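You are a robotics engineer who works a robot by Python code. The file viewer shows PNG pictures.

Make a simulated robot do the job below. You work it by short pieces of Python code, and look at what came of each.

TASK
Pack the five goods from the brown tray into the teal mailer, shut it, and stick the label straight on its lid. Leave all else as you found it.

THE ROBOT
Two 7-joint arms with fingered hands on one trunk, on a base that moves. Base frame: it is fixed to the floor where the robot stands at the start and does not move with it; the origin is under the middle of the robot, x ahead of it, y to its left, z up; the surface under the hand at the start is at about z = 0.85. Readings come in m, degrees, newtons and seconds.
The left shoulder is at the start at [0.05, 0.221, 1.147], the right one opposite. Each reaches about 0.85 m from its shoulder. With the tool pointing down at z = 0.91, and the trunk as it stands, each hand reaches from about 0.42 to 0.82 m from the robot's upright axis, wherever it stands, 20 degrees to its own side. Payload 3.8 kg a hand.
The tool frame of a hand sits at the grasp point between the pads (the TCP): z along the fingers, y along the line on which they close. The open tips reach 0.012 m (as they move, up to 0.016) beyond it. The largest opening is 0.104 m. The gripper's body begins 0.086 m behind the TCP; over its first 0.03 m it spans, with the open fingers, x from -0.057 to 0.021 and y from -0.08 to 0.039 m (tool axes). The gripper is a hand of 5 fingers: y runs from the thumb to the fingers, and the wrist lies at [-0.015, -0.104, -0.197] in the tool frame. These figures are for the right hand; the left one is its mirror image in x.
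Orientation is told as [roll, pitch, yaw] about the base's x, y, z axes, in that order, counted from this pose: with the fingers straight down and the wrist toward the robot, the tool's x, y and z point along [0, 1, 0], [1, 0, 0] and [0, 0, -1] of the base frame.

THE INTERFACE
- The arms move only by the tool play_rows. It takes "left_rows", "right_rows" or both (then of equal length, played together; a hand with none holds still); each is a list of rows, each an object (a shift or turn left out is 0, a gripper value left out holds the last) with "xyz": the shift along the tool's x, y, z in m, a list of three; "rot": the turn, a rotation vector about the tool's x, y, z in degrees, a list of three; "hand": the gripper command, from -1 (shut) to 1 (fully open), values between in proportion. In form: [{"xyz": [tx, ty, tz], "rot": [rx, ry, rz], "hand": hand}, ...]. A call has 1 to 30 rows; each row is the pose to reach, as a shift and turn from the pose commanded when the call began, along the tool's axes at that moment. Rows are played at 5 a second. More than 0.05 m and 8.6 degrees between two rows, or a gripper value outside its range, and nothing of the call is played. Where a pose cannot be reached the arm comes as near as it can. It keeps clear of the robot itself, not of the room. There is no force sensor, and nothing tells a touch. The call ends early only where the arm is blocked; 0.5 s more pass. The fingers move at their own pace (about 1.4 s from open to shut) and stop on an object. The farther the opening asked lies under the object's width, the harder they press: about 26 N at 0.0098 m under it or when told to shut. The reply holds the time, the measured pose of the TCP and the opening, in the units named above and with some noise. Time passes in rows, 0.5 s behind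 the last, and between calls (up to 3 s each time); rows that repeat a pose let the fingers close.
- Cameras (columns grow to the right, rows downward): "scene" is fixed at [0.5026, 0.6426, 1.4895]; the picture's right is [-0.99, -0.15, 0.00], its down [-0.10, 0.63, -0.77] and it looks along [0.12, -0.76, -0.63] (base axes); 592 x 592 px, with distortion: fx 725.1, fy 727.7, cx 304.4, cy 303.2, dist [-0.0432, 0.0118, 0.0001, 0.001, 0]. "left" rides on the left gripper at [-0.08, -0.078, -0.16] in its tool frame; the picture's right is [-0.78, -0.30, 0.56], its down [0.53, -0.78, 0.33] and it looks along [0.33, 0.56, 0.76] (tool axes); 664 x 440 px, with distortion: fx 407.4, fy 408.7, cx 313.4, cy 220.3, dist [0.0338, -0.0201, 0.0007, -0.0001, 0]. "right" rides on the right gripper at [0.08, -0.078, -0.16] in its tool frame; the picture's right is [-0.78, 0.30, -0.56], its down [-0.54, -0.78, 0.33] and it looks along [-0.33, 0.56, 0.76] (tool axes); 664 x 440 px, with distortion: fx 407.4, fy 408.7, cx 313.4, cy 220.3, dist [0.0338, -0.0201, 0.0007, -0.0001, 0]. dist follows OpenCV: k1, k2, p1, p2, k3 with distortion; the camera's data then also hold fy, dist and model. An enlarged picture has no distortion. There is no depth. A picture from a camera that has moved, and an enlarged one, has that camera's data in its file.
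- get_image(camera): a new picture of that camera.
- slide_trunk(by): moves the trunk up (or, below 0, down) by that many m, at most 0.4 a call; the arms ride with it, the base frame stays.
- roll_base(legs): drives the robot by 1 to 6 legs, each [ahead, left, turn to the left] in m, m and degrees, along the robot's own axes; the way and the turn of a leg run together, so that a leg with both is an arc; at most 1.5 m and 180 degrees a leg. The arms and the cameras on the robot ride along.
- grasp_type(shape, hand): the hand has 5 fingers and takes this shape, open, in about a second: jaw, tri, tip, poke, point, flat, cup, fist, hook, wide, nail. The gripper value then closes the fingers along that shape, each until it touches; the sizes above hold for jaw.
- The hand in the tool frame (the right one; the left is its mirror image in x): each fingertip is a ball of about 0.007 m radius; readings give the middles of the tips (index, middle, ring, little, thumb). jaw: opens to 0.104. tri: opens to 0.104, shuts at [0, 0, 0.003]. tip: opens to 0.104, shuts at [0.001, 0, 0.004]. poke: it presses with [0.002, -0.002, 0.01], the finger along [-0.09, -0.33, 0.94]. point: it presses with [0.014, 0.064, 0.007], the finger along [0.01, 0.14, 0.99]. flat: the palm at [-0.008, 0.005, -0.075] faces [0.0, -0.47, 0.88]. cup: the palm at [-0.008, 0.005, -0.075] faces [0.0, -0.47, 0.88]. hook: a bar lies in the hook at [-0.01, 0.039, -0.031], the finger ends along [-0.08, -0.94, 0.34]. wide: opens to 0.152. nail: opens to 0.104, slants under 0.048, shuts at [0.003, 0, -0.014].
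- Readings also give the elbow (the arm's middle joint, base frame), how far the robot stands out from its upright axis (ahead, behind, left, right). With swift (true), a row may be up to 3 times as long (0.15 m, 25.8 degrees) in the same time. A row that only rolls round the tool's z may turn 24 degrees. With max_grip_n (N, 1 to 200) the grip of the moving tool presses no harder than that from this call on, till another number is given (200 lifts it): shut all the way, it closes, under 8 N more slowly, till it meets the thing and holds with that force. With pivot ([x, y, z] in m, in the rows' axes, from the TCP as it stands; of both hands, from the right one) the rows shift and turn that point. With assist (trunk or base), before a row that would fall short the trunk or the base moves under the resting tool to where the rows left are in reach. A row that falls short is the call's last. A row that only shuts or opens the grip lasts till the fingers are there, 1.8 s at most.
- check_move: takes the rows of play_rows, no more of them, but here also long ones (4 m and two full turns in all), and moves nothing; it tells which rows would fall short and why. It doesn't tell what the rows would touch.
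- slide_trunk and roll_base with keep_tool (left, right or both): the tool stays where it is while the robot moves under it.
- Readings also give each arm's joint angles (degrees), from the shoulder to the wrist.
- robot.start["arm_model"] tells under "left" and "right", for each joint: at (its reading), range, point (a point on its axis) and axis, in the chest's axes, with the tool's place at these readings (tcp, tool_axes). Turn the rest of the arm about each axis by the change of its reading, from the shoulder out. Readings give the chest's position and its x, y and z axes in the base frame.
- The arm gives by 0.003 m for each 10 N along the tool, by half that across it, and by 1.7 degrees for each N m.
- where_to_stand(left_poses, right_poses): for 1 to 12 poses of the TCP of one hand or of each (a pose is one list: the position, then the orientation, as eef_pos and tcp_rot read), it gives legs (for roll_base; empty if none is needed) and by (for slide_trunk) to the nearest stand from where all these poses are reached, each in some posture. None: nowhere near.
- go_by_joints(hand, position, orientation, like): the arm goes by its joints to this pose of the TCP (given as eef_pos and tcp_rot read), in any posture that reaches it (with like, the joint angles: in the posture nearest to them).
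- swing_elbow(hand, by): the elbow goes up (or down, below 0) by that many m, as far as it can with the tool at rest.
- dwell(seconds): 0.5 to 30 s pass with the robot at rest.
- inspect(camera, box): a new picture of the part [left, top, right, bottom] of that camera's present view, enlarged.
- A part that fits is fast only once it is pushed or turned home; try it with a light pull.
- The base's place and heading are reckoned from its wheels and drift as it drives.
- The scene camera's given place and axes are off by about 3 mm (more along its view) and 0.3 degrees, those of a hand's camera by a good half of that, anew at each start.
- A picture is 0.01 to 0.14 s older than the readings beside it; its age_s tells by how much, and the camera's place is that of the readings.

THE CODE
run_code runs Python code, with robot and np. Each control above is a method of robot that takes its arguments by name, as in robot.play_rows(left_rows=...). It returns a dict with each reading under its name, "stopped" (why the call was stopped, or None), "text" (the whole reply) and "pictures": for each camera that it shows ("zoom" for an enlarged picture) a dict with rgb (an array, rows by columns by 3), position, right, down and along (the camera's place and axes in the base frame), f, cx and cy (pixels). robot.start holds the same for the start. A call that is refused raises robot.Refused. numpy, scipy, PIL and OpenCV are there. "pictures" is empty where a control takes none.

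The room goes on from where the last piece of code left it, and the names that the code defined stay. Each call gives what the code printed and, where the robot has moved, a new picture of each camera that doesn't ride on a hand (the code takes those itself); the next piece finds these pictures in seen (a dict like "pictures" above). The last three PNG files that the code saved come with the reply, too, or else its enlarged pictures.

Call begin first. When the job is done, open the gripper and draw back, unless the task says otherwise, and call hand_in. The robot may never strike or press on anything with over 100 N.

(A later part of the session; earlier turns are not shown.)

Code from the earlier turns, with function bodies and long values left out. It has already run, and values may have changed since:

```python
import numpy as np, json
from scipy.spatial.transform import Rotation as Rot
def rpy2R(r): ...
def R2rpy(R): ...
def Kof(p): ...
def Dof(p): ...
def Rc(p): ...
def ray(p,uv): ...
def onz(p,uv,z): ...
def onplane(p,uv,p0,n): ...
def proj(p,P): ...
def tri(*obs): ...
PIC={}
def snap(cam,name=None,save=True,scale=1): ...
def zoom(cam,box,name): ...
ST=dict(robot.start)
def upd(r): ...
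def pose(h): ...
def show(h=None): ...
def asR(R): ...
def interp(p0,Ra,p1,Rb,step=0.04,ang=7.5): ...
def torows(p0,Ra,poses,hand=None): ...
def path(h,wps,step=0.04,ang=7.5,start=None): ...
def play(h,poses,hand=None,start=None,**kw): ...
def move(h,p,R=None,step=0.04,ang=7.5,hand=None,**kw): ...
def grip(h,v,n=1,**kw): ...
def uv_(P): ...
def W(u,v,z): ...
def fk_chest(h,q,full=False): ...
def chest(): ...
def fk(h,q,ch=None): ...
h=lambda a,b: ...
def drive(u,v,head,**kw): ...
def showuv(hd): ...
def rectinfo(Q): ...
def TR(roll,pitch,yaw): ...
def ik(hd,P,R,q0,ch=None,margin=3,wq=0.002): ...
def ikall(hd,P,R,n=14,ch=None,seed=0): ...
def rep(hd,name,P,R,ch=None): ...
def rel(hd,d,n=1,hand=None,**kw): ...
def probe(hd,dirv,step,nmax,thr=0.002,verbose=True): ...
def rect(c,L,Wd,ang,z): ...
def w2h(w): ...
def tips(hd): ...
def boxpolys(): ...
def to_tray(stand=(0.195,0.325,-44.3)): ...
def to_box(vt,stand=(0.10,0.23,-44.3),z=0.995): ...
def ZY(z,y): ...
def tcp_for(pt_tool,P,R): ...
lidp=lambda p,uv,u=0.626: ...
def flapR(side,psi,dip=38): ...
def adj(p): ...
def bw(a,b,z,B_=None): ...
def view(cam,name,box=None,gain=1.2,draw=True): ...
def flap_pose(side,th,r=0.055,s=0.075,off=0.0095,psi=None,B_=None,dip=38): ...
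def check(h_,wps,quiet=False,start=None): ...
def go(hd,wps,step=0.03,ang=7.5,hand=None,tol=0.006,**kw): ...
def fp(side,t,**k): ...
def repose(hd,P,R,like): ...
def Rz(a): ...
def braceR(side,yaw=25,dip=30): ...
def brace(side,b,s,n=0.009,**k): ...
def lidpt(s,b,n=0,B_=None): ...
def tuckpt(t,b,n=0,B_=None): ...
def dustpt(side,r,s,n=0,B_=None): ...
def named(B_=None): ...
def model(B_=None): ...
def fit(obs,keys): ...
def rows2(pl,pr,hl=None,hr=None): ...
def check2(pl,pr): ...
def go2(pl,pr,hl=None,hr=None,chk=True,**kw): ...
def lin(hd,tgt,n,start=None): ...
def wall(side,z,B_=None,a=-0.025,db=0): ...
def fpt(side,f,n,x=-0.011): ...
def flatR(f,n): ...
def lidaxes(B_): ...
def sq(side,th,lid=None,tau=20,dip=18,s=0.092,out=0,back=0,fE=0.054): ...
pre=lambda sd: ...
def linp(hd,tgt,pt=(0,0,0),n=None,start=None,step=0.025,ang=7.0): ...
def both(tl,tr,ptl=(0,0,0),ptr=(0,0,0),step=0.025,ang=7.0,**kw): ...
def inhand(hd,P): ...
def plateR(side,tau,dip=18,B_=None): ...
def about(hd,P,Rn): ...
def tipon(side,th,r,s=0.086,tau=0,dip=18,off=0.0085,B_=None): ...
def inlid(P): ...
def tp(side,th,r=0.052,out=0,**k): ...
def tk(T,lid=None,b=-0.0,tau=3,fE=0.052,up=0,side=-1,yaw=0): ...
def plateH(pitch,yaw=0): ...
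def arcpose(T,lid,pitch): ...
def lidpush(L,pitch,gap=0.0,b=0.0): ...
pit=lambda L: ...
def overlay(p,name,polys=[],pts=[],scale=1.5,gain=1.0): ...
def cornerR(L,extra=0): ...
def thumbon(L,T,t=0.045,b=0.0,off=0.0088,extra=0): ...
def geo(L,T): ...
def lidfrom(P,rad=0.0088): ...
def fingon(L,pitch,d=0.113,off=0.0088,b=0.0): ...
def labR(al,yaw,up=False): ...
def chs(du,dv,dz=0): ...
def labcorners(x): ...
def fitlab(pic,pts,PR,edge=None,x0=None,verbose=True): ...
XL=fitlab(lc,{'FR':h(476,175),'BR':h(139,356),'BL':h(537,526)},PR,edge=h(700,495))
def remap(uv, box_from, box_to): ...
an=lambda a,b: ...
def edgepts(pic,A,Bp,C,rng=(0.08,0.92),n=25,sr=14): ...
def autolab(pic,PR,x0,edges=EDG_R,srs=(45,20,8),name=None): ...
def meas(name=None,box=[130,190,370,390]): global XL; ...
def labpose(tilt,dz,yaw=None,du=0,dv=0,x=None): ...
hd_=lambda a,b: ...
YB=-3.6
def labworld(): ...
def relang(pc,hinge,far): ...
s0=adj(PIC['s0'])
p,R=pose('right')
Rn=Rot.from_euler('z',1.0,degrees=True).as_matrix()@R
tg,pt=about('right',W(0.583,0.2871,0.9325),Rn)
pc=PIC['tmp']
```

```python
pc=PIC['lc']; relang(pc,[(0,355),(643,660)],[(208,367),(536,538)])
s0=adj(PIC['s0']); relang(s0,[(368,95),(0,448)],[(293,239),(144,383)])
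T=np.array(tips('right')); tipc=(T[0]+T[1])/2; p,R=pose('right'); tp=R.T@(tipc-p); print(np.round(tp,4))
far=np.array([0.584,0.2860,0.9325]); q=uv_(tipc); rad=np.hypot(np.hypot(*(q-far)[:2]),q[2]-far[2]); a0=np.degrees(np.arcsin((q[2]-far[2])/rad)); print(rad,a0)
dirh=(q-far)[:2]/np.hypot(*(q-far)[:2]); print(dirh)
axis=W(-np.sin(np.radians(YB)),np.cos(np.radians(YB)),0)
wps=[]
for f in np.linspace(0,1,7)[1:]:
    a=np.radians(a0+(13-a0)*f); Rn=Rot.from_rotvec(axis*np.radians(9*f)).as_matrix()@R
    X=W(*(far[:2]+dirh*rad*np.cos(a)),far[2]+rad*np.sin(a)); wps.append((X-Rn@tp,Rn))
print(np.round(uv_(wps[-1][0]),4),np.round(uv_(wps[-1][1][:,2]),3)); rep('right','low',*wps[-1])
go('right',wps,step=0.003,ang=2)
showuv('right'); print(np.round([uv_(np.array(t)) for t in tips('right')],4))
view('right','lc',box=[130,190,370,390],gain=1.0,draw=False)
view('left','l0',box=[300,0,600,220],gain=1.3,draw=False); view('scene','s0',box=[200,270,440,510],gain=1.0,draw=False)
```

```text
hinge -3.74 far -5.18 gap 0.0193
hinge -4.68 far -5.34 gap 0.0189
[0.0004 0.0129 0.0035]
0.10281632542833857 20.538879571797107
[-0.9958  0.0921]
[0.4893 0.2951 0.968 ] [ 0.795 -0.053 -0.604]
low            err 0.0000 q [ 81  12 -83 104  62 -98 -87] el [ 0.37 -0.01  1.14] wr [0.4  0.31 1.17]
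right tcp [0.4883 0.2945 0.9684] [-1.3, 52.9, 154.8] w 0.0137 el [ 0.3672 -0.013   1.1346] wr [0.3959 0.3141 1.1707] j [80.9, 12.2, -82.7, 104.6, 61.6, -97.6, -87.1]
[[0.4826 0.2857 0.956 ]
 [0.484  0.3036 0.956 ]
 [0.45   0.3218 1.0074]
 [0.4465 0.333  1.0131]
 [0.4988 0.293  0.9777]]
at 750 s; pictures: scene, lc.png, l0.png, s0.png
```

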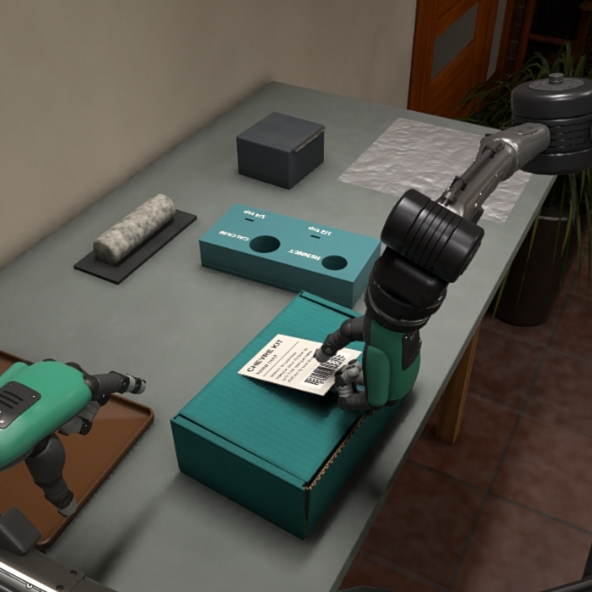

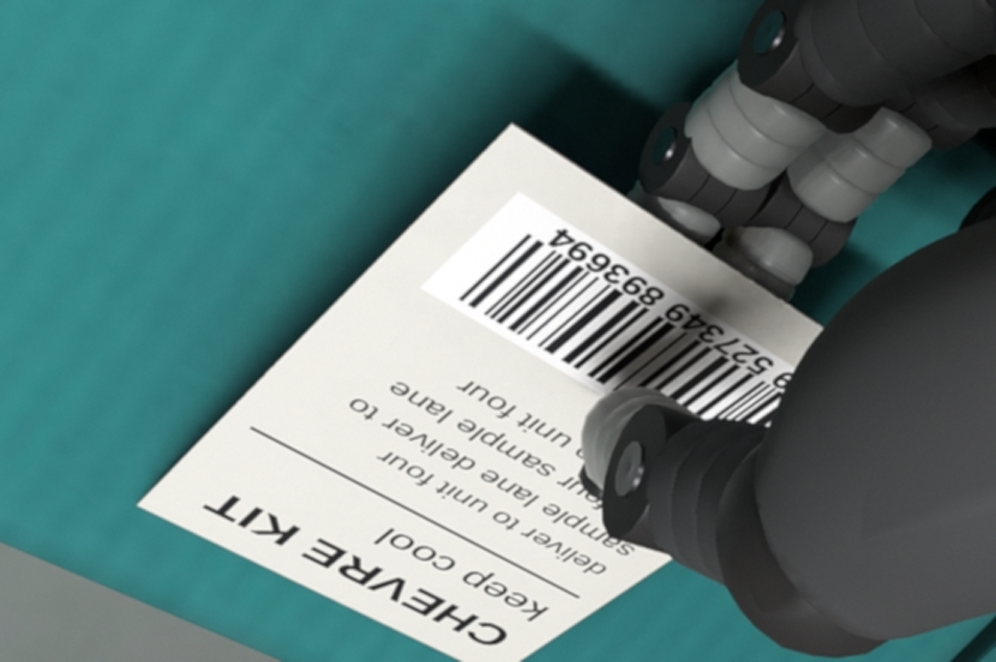

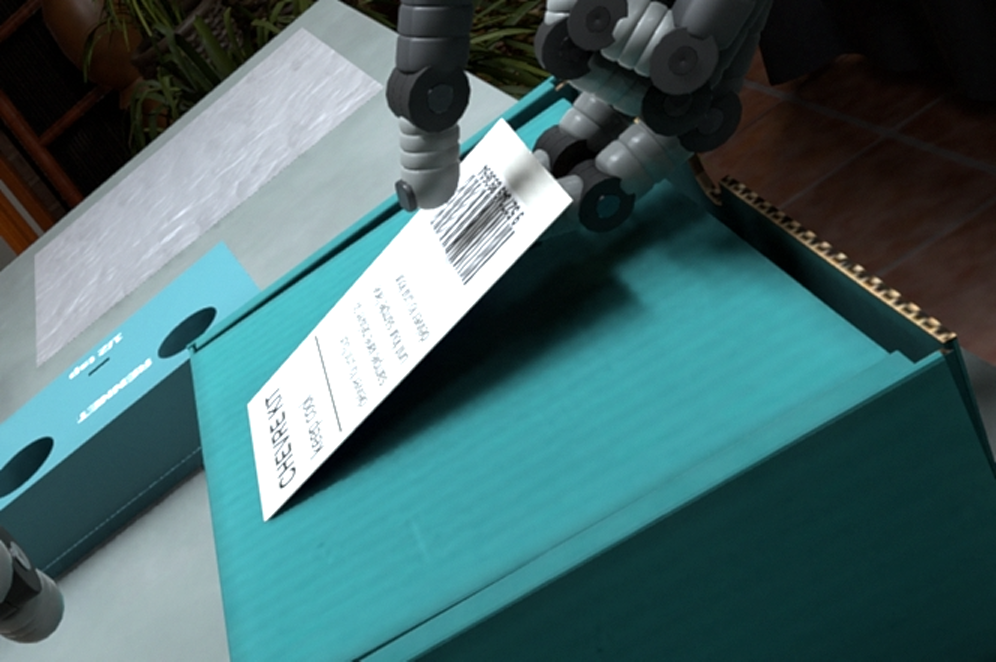

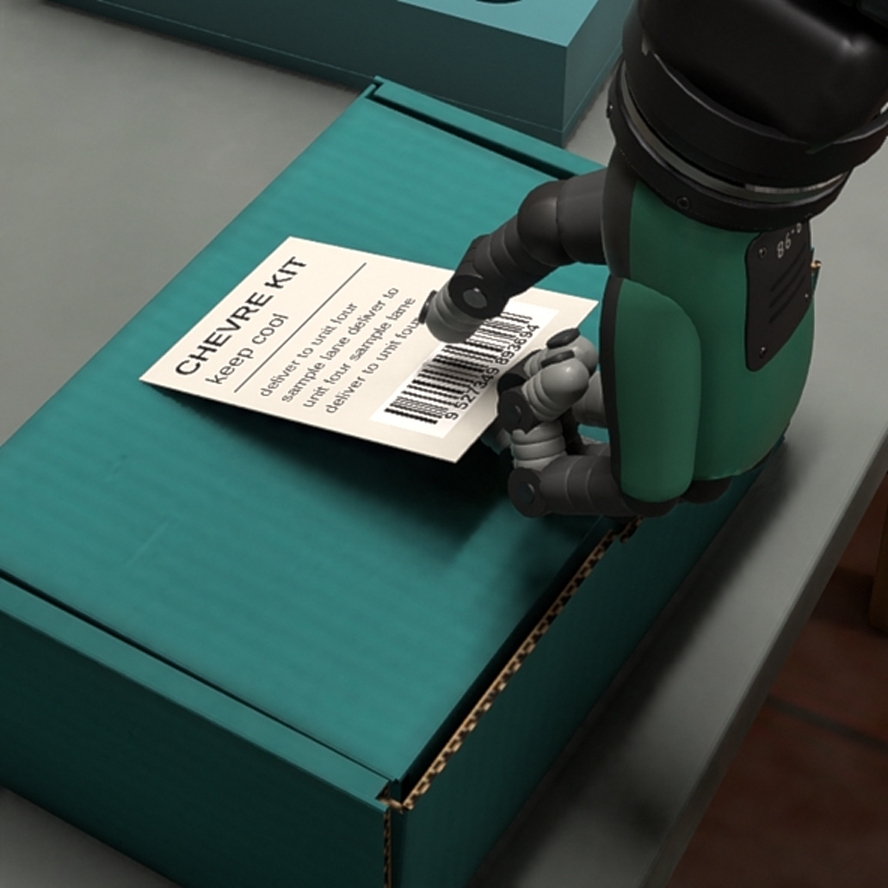

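```python
s0=adj(PIC['s0']); relang(s0,[(368,95),(0,448)],[(291,236),(139,380)])
def scenelab(show=True):
    pic=adj(view('scene','s0',box=[200,270,440,510],gain=1.0,draw=False)); im=pic['rgb'].astype(int)
    import cv2
    m=((im[:,:,0]>190)&(im[:,:,1]>180)&(im[:,:,0]>=im[:,:,1])).astype(np.uint8); m[:110]=0; m[:,470:]=0
    m=cv2.morphologyEx(m,cv2.MORPH_CLOSE,np.ones((5,5),np.uint8))
    n,lab,st,_=cv2.connectedComponentsWithStats(m); k=1+np.argmax(st[1:,4]); c=max(cv2.findContours((lab==k).astype(np.uint8),cv2.RETR_EXTERNAL,cv2.CHAIN_APPROX_NONE)[0],key=len)[:,0,:].astype(float)
    BL=c[np.argmin(c[:,0])]; BR=c[np.argmin(c[:,1]+0.2*c[:,0])]; t=(BR-BL)/np.linalg.norm(BR-BL); nn=np.array([-t[1],t[0]]); s_=(c-BL)@t/np.linalg.norm(BR-BL)
    e=c[(abs((c-BL)@nn)<3)&(s_>0.06)&(s_<0.94)]; Q=np.array([uv_(onz(pic,q,0.9325)) for q in e]); pf=np.polyfit(Q[:,1],Q[:,0],1)
    a,b=uv_(onz(pic,BL,0.9325)),uv_(onz(pic,BR,0.9325))
    print('far edge heading',round(-np.degrees(np.arctan(pf[0])),2),'mid',np.round((a+b)[:2]/2,4)); return pic,c
scenelab()
p,R=pose('right'); back=W(-np.cos(np.radians(YB)),-np.sin(np.radians(YB)),0)
go('right',[(p+back*0.005+np.array([0,0,-0.001]),R)],step=0.005)
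scenelab(); print(np.round([uv_(np.array(t)) for t in tips('right')],4)[[0,1,4]])
view('right','lc',box=[130,190,370,410],gain=1.0,draw=False);view('left','l0',box=[300,0,600,220],gain=1.3,draw=False)
```

```text
hinge -4.68 far -5.83 gap 0.0173
far edge heading -6.06 mid [0.5871 0.2802]
far edge heading -6.05 mid [0.5871 0.2802]
[[0.4784 0.2852 0.955 ]
 [0.4797 0.3031 0.9552]
 [0.4945 0.2925 0.9768]]
at 757 s; pictures: scene, s0.png, lc.png, l0.png
```

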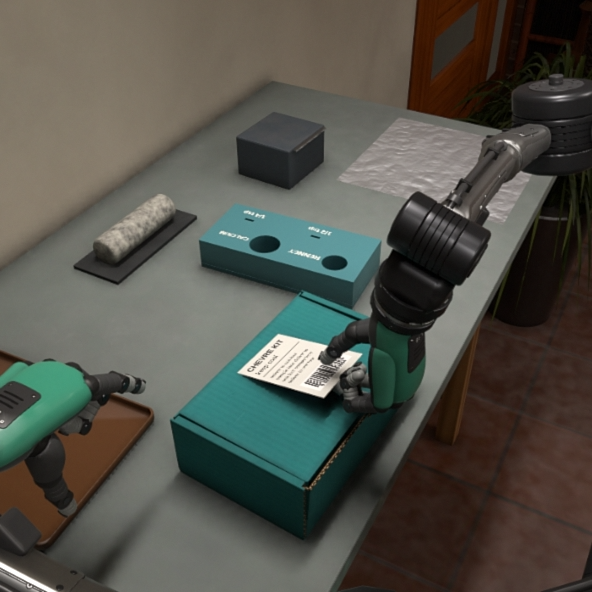

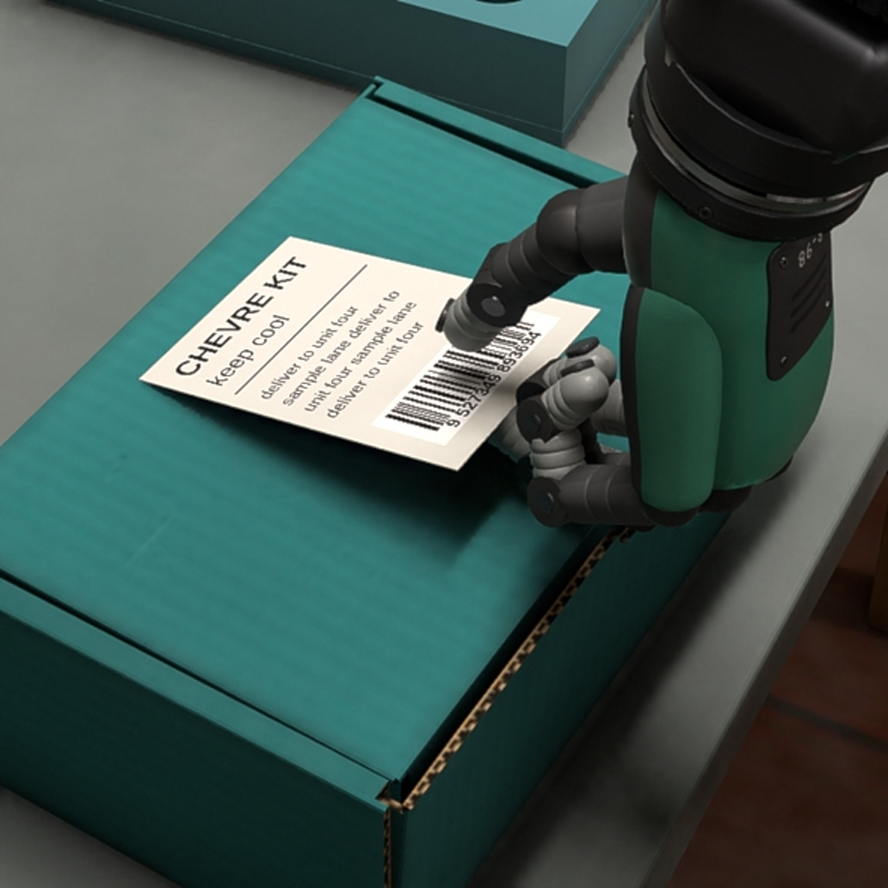

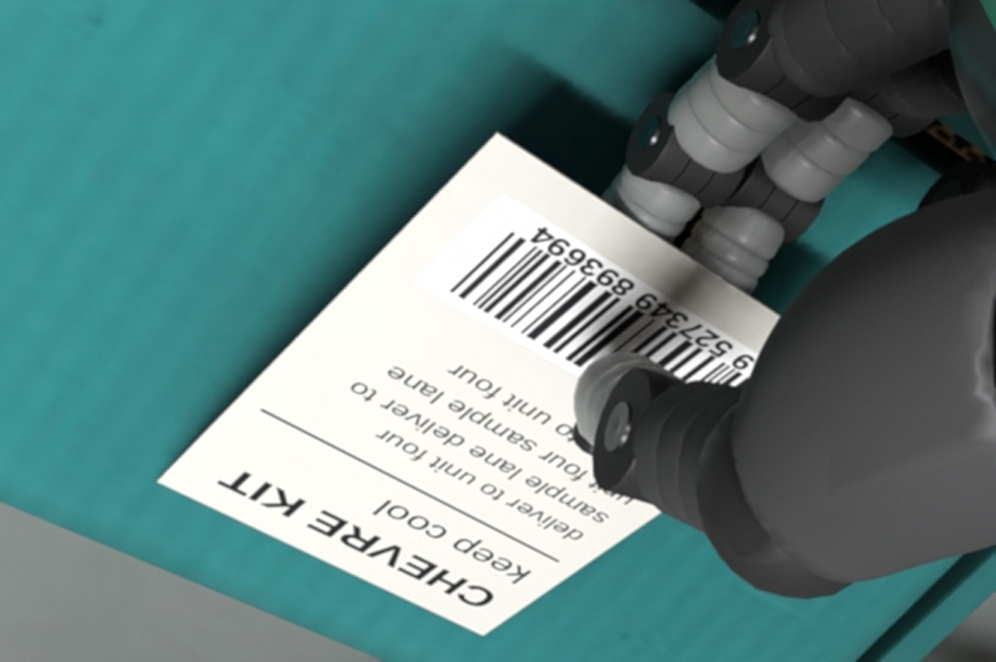

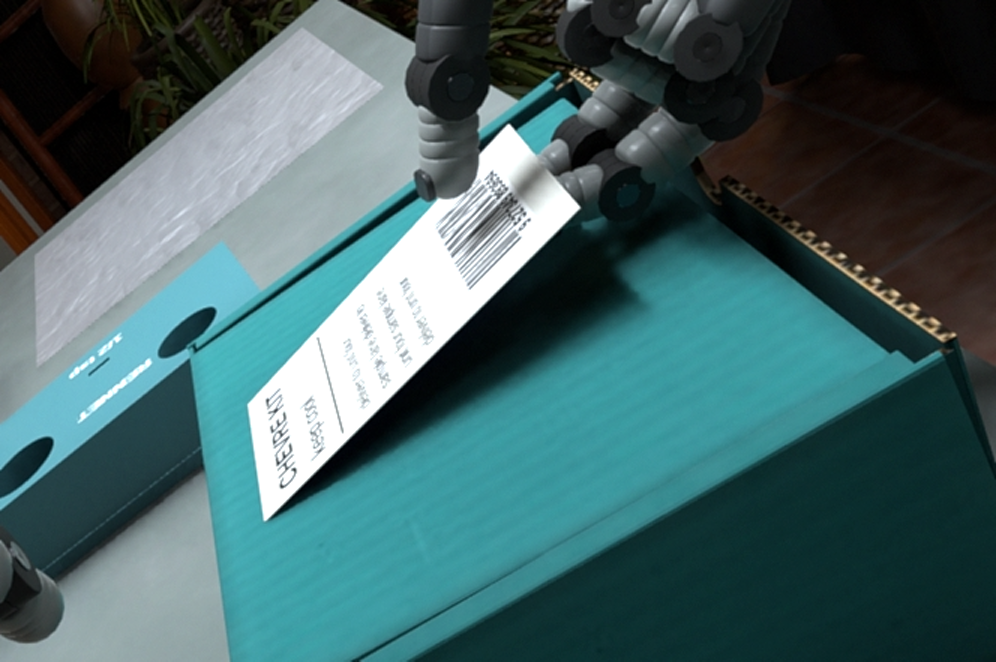

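```python
def scenecorners(pic,pts,zn):
    Q={k:uv_(onz(pic,h(*v),0.9325 if k[0]=='B' else zn)) for k,v in pts.items()}; return Q
p,R=pose('right')
go('right',[(p+W(-0.0002,-0.0031,0),R)],step=0.001)
scenelab(); print(np.round([uv_(np.array(t)) for t in tips('right')],4)[[0,1,4]])
view('right','lc',box=[130,190,370,410],gain=1.0,draw=False)
```

```text
far edge heading -4.79 mid [0.5871 0.2797]
[[0.4783 0.2827 0.9555]
 [0.4796 0.3006 0.9557]
 [0.4944 0.29   0.9773]]
at 762 s; pictures: scene, s0.png, lc.png
```

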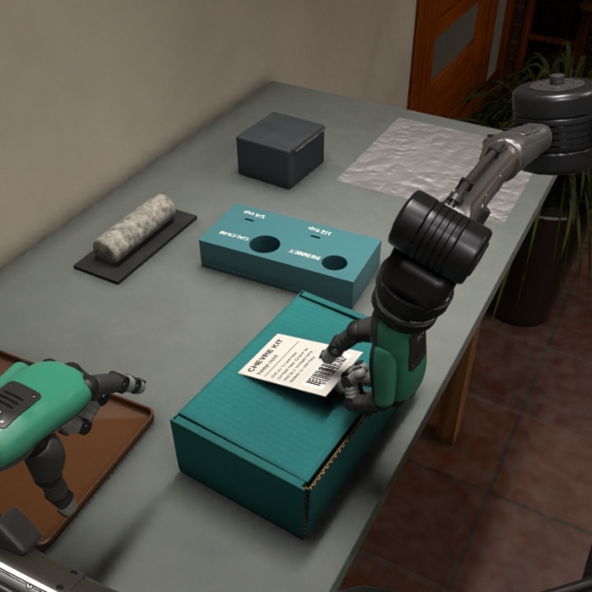

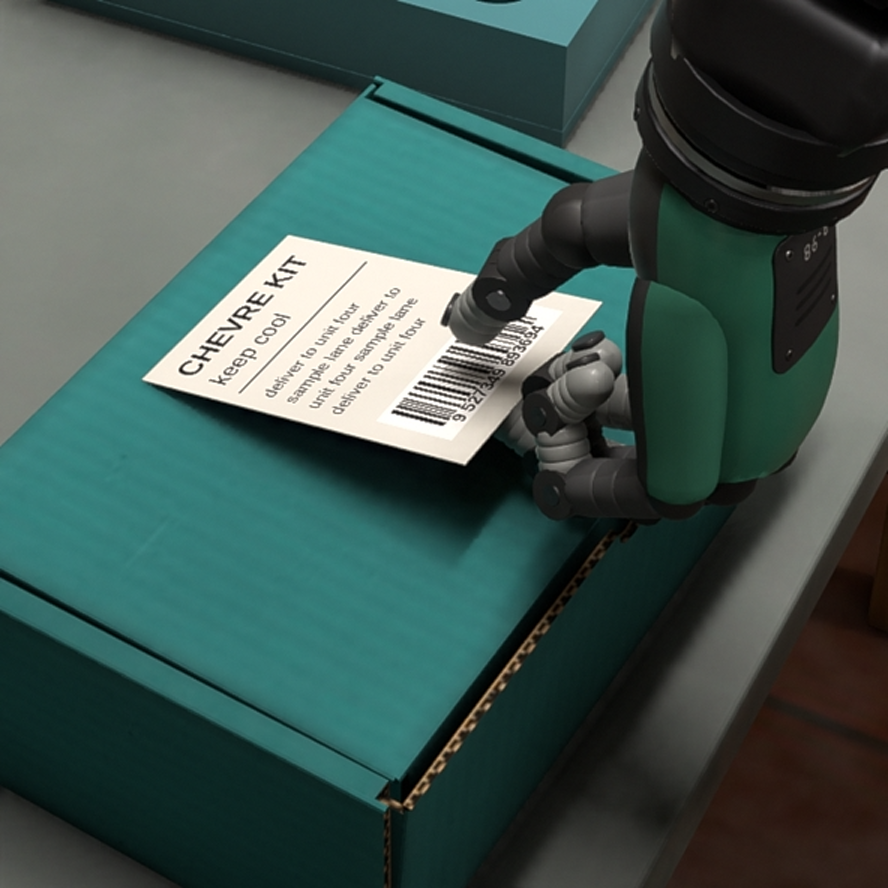

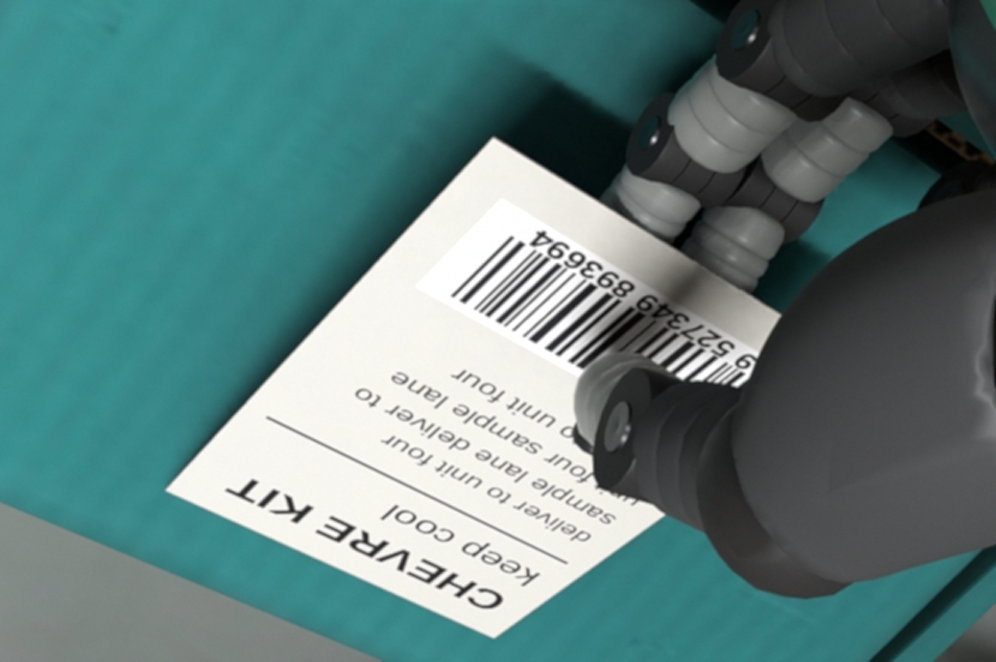

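```python
relang(PIC['lc'],[(0,501),(385,660)],[(165,490),(494,638)])
p,R=pose('right')
go('right',[(p+W(-0.0012,-0.0008,-0.004),R)],step=0.001)
scenelab(); print(np.round([uv_(np.array(t)) for t in tips('right')],4)[[0,1,4]])
p,R=pose('right')
go('right',[(p+back*0.004,R)],step=0.002)
scenelab()
go('right',[(p+back*0.018,R)],step=0.002)
scenelab(); print(np.round([uv_(np.array(t)) for t in tips('right')],4)[[0,1,4]])
view('right','lc',box=[130,190,370,410],gain=1.0,draw=False);view('left','l0',box=[300,0,600,220],gain=1.3,draw=False)
```

```text
hinge -3.55 far -4.35 gap 0.0171
far edge heading -4.7 mid [0.5873 0.2799]
[[0.4776 0.2832 0.9508]
 [0.4789 0.3011 0.951 ]
 [0.4937 0.2905 0.9726]]
far edge heading -4.79 mid [0.5869 0.2796]
far edge heading -3.77 mid [0.5914 0.2794]
[[0.4598 0.2841 0.9521]
 [0.4611 0.302  0.9523]
 [0.4759 0.2914 0.9739]]
at 773 s; pictures: scene, s0.png, lc.png, l0.png
```

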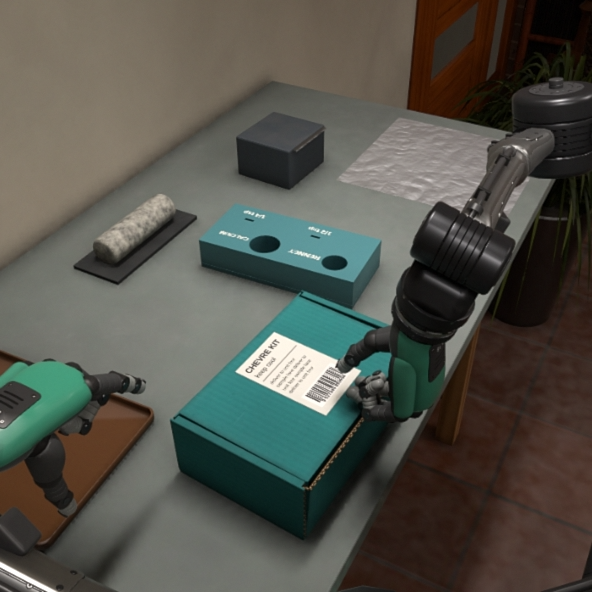

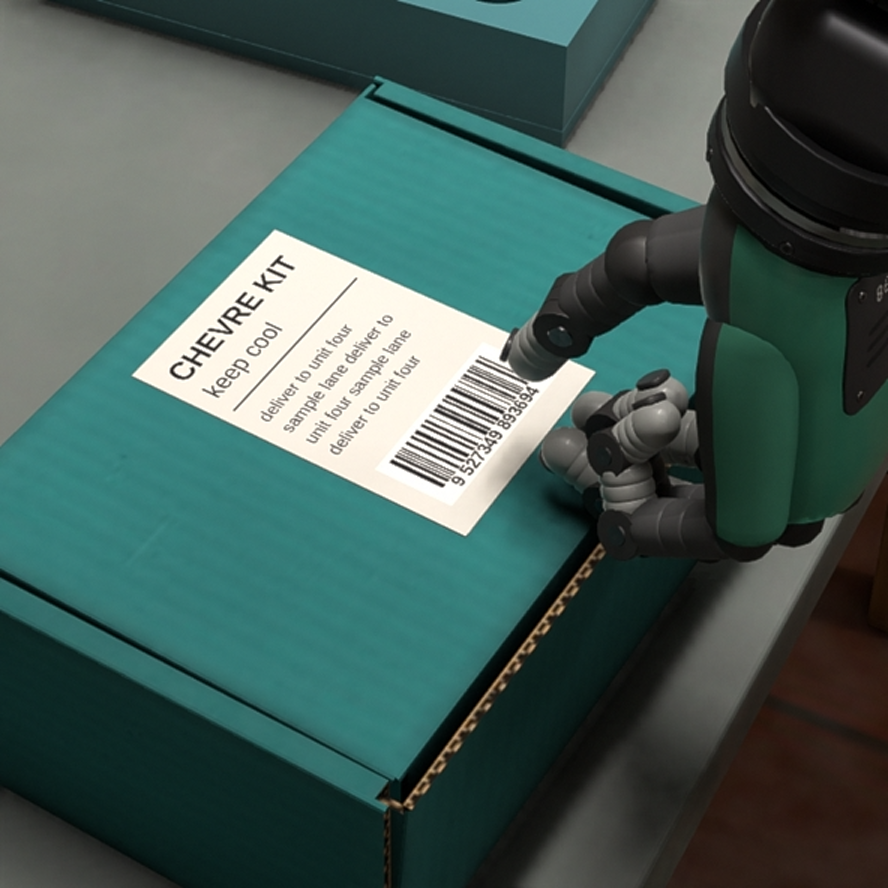

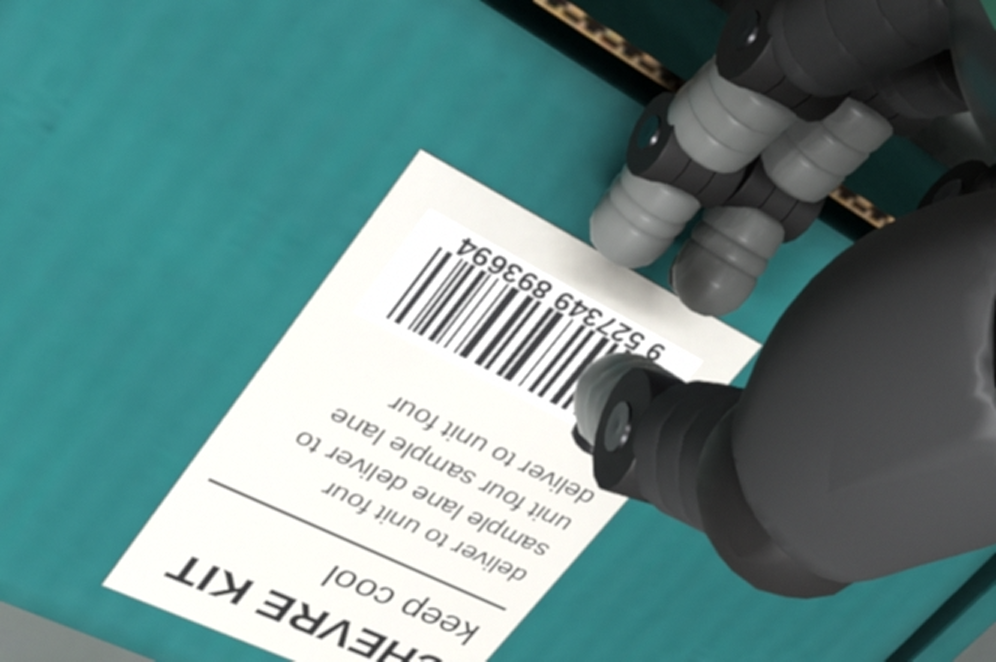

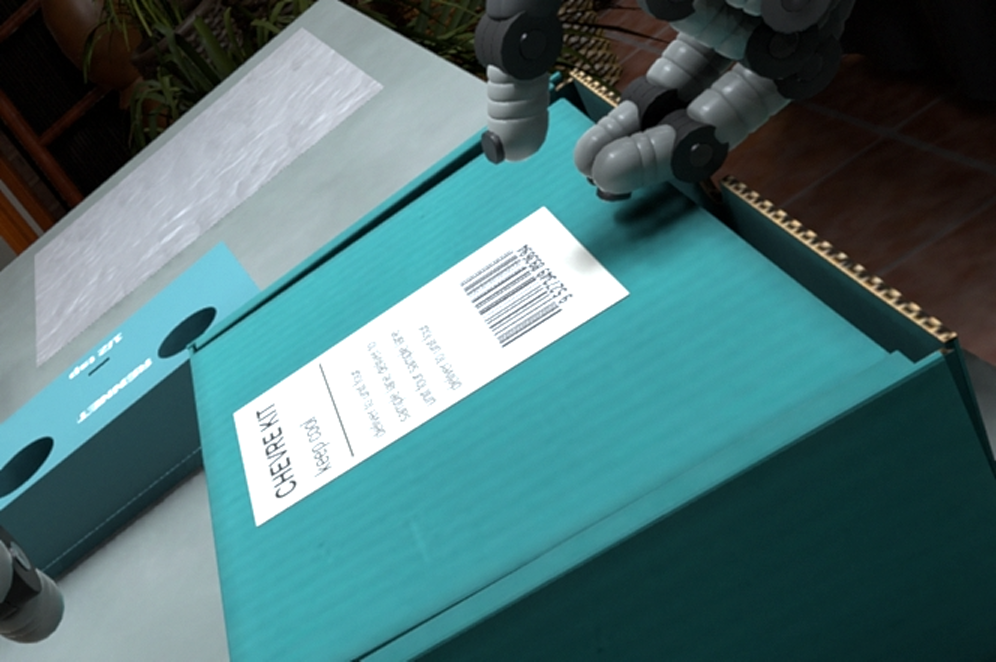

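```python
p,R=pose('right')
go('right',[(p+back*0.01+np.array([0,0,0.02]),R),(W(0.47,0.24,1.03),R),(W(0.50,0.20,1.09),R)],step=0.015)
upd(robot.grasp_type(shape='poke',hand='right'))
Pn,Rn=W(0.52,0.22,1.08),TR(0,0,-3.6)
q,e=ik('right',Pn,Rn,[98,25,-88,115,62,-90,92]); print(np.round(q),e)
q0=np.array(ST['right_joint angles'])
for f in np.linspace(0,1,7):
    P,R,pts=fk('right',q0+(q-q0)*f); print(np.round(uv_(P),3),'cam',np.round(uv_(P+R@np.array([0.08,-0.078,-0.16])),3),'el',np.round(uv_(pts[3]),2))
repose('right',Pn,Rn,q)
p,R=pose('right'); print(np.round((np.array(tips('right'))-p)@R,4))
pic=adj(view('scene','s0',box=[200,270,440,510],gain=1.0,draw=False))
view('right','r0',gain=1.0,draw=False)
```

```text
[104.  32. -86. 114.  63. -92.  84.] 0.0001580022764150676
[0.499 0.201 1.091] cam [0.412 0.125 1.248] el [ 0.35 -0.1   1.21]
[0.5   0.184 1.09 ] cam [0.372 0.14  1.23 ] el [ 0.35 -0.1   1.22]
[0.495 0.176 1.086] cam [0.347 0.176 1.213] el [ 0.35 -0.1   1.22]
[0.492 0.178 1.08 ] cam [0.345 0.222 1.202] el [ 0.35 -0.1   1.23]
[0.493 0.189 1.076] cam [0.366 0.266 1.202] el [ 0.35 -0.1   1.23]
[0.502 0.204 1.075] cam [0.403 0.297 1.215] el [ 0.35 -0.11  1.24]
[0.52 0.22 1.08] cam [0.447 0.305 1.24 ] el [ 0.35 -0.11  1.24]
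[104.  32. -86. 114.  63. -92.  84.]
right tcp [0.5198 0.2209 1.0796] [-0.2, 0.0, -23.2] w 0.0 el [ 0.3453 -0.1085  1.2325] wr [0.4138 0.2122 1.278 ] j [101.1, 31.6, -82.4, 114.4, 62.0, -94.4, 83.1]
[[ 0.0029  0.0014  0.0029]
 [-0.0091 -0.0037 -0.0469]
 [-0.0248 -0.0065 -0.0551]
 [-0.0371 -0.0085 -0.0613]
 [ 0.0057 -0.0035 -0.041 ]]
at 785 s; pictures: scene, s0.png, r0.png
```

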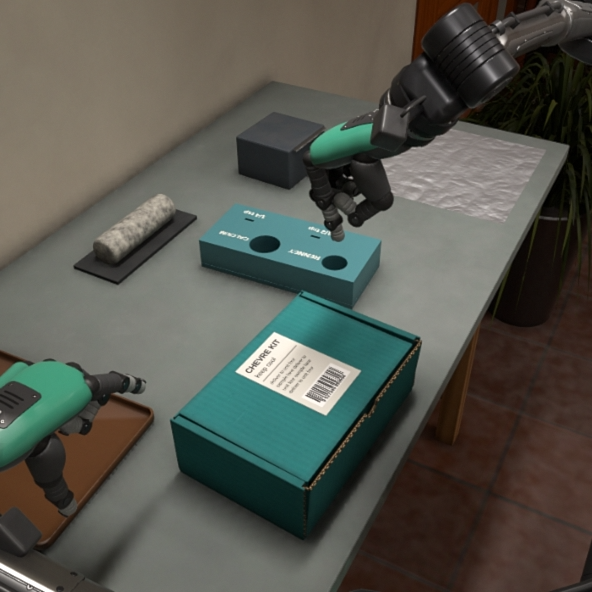

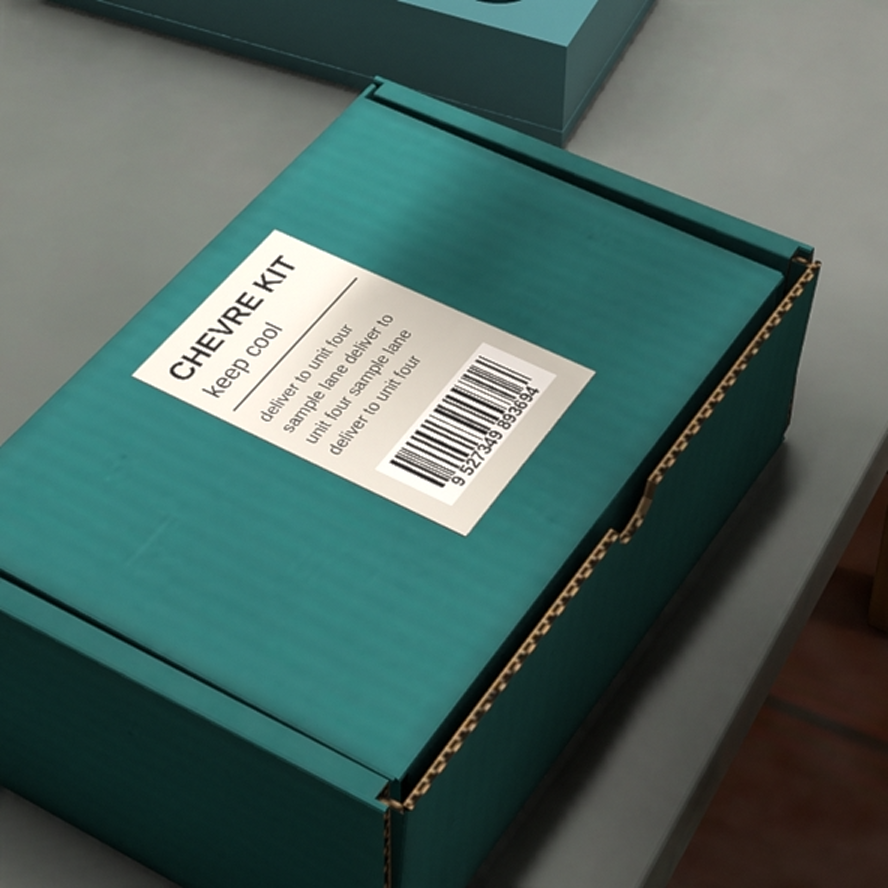

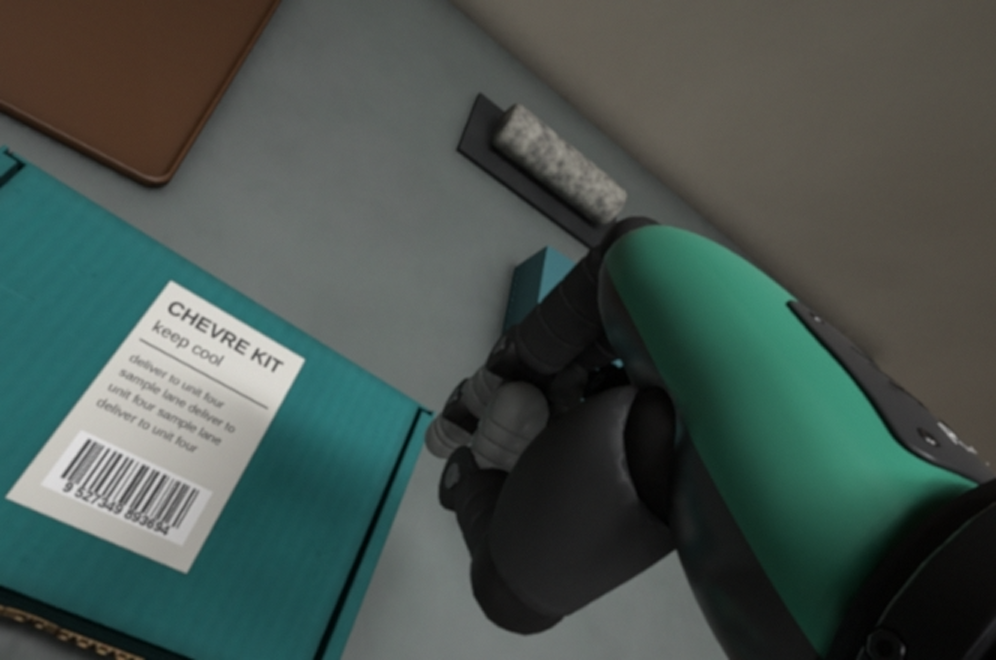

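```python
r0=PIC['r0']
LQ={k:uv_(onz(r0,h(*v),z)) for k,(v,z) in dict(BL=((170,281),.9325),BR=((304,358),.9325),FR=((187,573),.931),FL=((6,496),.931)).items()}
print({k:np.round(v,4).tolist() for k,v in LQ.items()}, hd_(LQ['FL'],LQ['BL']),hd_(LQ['FR'],LQ['BR']),hd_(LQ['BR'],LQ['BL'])-90,hd_(LQ['FR'],LQ['FL'])-90)
a,b=uv_(onz(r0,h(25,164),.9335)),uv_(onz(r0,h(418,408),.9335)); print('hinge',hd_(b,a)-90,np.round(a,4),np.round(b,4))
a,b=uv_(onz(r0,h(330,658),.9335)),uv_(onz(r0,h(424,415),.9335)); print('side',hd_(a,b))
SQ={k:uv_(onz(pic,h(*v),z)) for k,(v,z) in dict(BL=((132,375),.933),BR=((275,229),.933),FR=((596,372),.9315),FL=((467,535),.9315)).items()}
print({k:np.round(v,4).tolist() for k,v in SQ.items()}, hd_(SQ['FL'],SQ['BL']),hd_(SQ['FR'],SQ['BR']),hd_(SQ['BR'],SQ['BL'])-90,hd_(SQ['FR'],SQ['FL'])-90)
LCEN=np.mean(list(LQ.values()),axis=0); PT=np.array([0.0029,0.0014,0.0029]); Rn=TR(0,0,-3.6)
def lp(a,b,z):
    c,s=np.cos(np.radians(-3.6)),np.sin(np.radians(-3.6)); return W(LCEN[0]+c*a-s*b,LCEN[1]+s*a+c*b,z)-Rn@PT,Rn
go('right',[lp(0,0,1.0),lp(0,0,0.955),lp(0,0,0.945)],step=0.015)
for z in (0.942,0.940,0.938,0.9365,0.935,0.934):
    go('right',[lp(0,0,z)],step=0.002,tol=0.012); t=uv_(np.array(tips('right')[0])); lag=(pose('right')[0]-lp(0,0,z)[0])[2]; print(z,np.round(t,4),round(lag,4))
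    if lag>0.003: break
upd(robot.dwell(seconds=1.0))
view('scene','s0',box=[200,270,440,510],gain=1.0,draw=False); view('left','l0',box=[300,0,600,220],gain=1.3,draw=False)
```

```text
{'BL': [0.5929, 0.3216, 0.9325], 'BR': [0.5897, 0.246, 0.9325], 'FR': [0.4748, 0.2517, 0.931], 'FL': [0.4794, 0.3277, 0.931]} -3.07 -2.83 -2.489999999999995 -3.469999999999999
hinge -3.980000000000004 [0.6105 0.3989 0.9335] [0.5948 0.1735 0.9335]
side -3.21
{'BL': [0.5938, 0.3178, 0.933], 'BR': [0.5891, 0.2419, 0.933], 'FR': [0.4745, 0.2505, 0.9315], 'FL': [0.4791, 0.3257, 0.9315]} -3.92 -4.33 -3.519999999999996 -3.5400000000000063
0.942 [0.5334 0.2858 0.9423] -0.0001
0.94 [0.5315 0.2863 0.9417] 0.0017
0.938 [0.5317 0.2864 0.9415] 0.0035
at 795 s; pictures: scene, s0.png, l0.png
```

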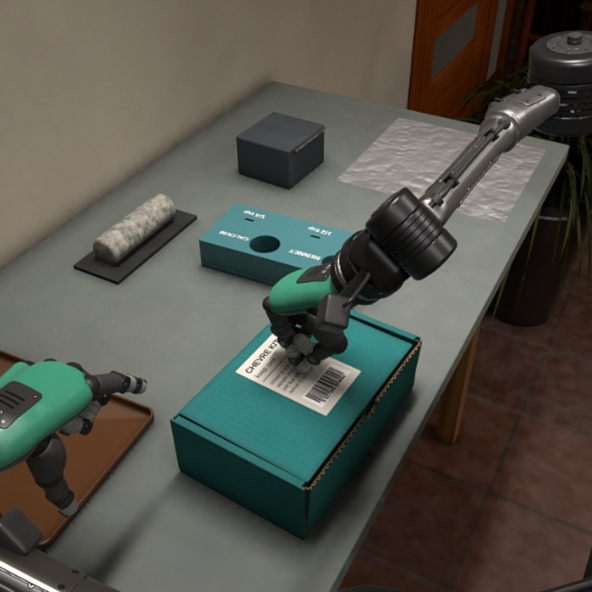

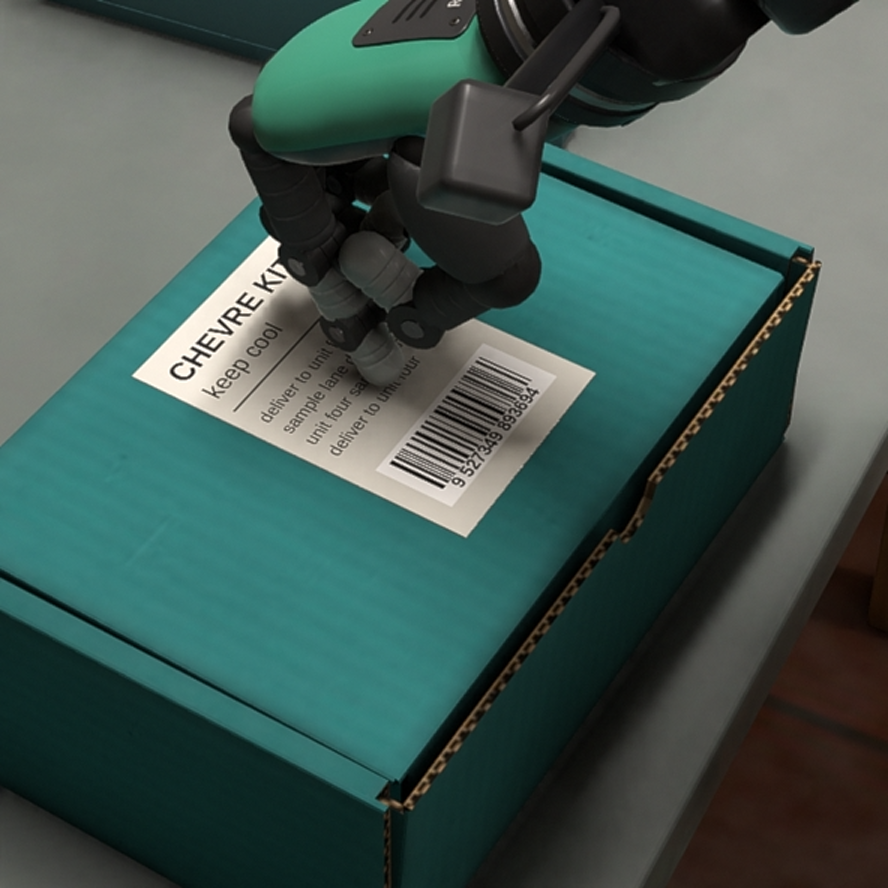

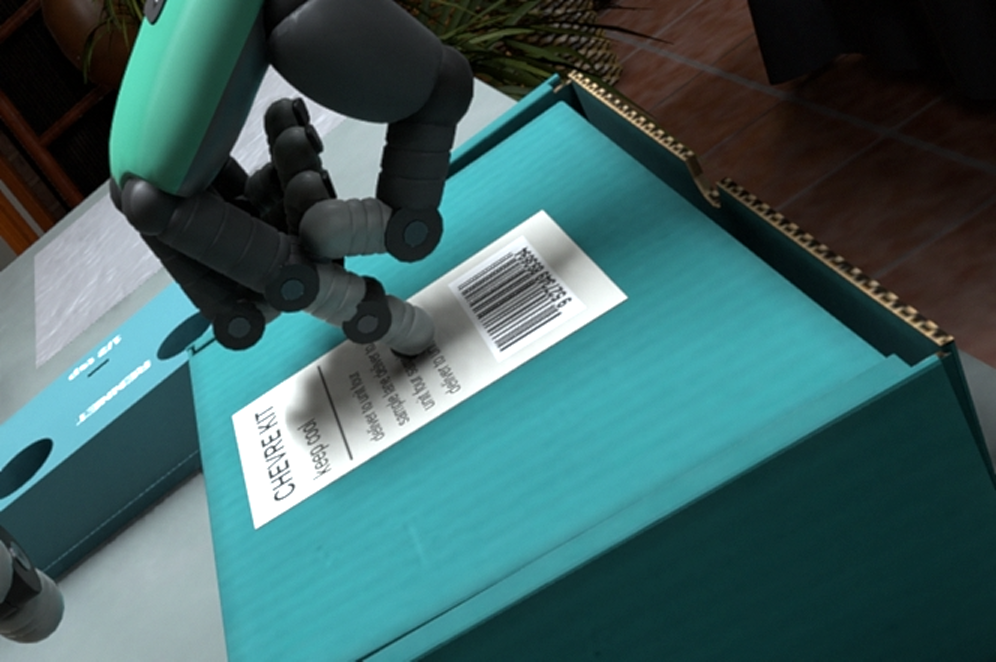

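```python
go('right',[lp(0,0,0.951)],step=0.004,tol=0.012)
grid=[(-0.015,0),(0.015,0),(0.045,0),(0.045,0.026),(0.015,0.026),(-0.015,0.026),(-0.045,0.026),(-0.045,0),(-0.045,-0.026),(-0.015,-0.026),(0.015,-0.026),(0.045,-0.026)]
for a,b in grid:
    zc=0.9385+a*0.018
    go('right',[lp(a,b,0.951)],step=0.015,tol=0.012)
    w=lp(a,b,zc)
    play('right',path('right',[lp(a,b,0.945)],0.004,5)+[lp(a,b,0.942),lp(a,b,0.940)]+[w]*4,None)
    lag=(pose('right')[0]-w[0])[2]
    if lag<0.002:
        w=lp(a,b,zc-0.0015); play('right',[w]*4,None); lag=(pose('right')[0]-w[0])[2]
    print(a,b,np.round(uv_(np.array(tips('right')[0])),4),round(lag,4))
    go('right',[lp(a,b,0.951)],step=0.005,tol=0.012)
go('right',[lp(0.045,-0.026,0.98),(W(0.52,0.22,1.06),Rn)],step=0.02)
pic=adj(view('scene','s0',box=[200,270,440,510],gain=1.0,draw=False)); view('left','l0',box=[300,0,600,220],gain=1.3,draw=False)
```

```text
-0.015 0 [0.5167 0.2867 0.942 ] 0.0038
0.015 0 [0.5488 0.2858 0.9432] 0.0042
0.045 0 [0.5775 0.2834 0.9423] 0.0034
0.045 0.026 [0.5789 0.3102 0.9422] 0.0029
0.015 0.026 [0.5523 0.3097 0.9428] 0.0043
-0.015 0.026 [0.5207 0.3133 0.9403] 0.0023
-0.045 0.026 [0.4894 0.3143 0.9399] 0.0023
-0.045 0 [0.4891 0.29   0.9402] 0.0028
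-0.045 -0.026 [0.4857 0.2656 0.9407] 0.0025
-0.015 -0.026 [0.5134 0.2601 0.9408] 0.0028
0.015 -0.026 [0.5467 0.26   0.9415] 0.0026
0.045 -0.026 [0.5755 0.2574 0.9444] 0.0049
at 852 s; pictures: scene, s0.png, l0.png
```

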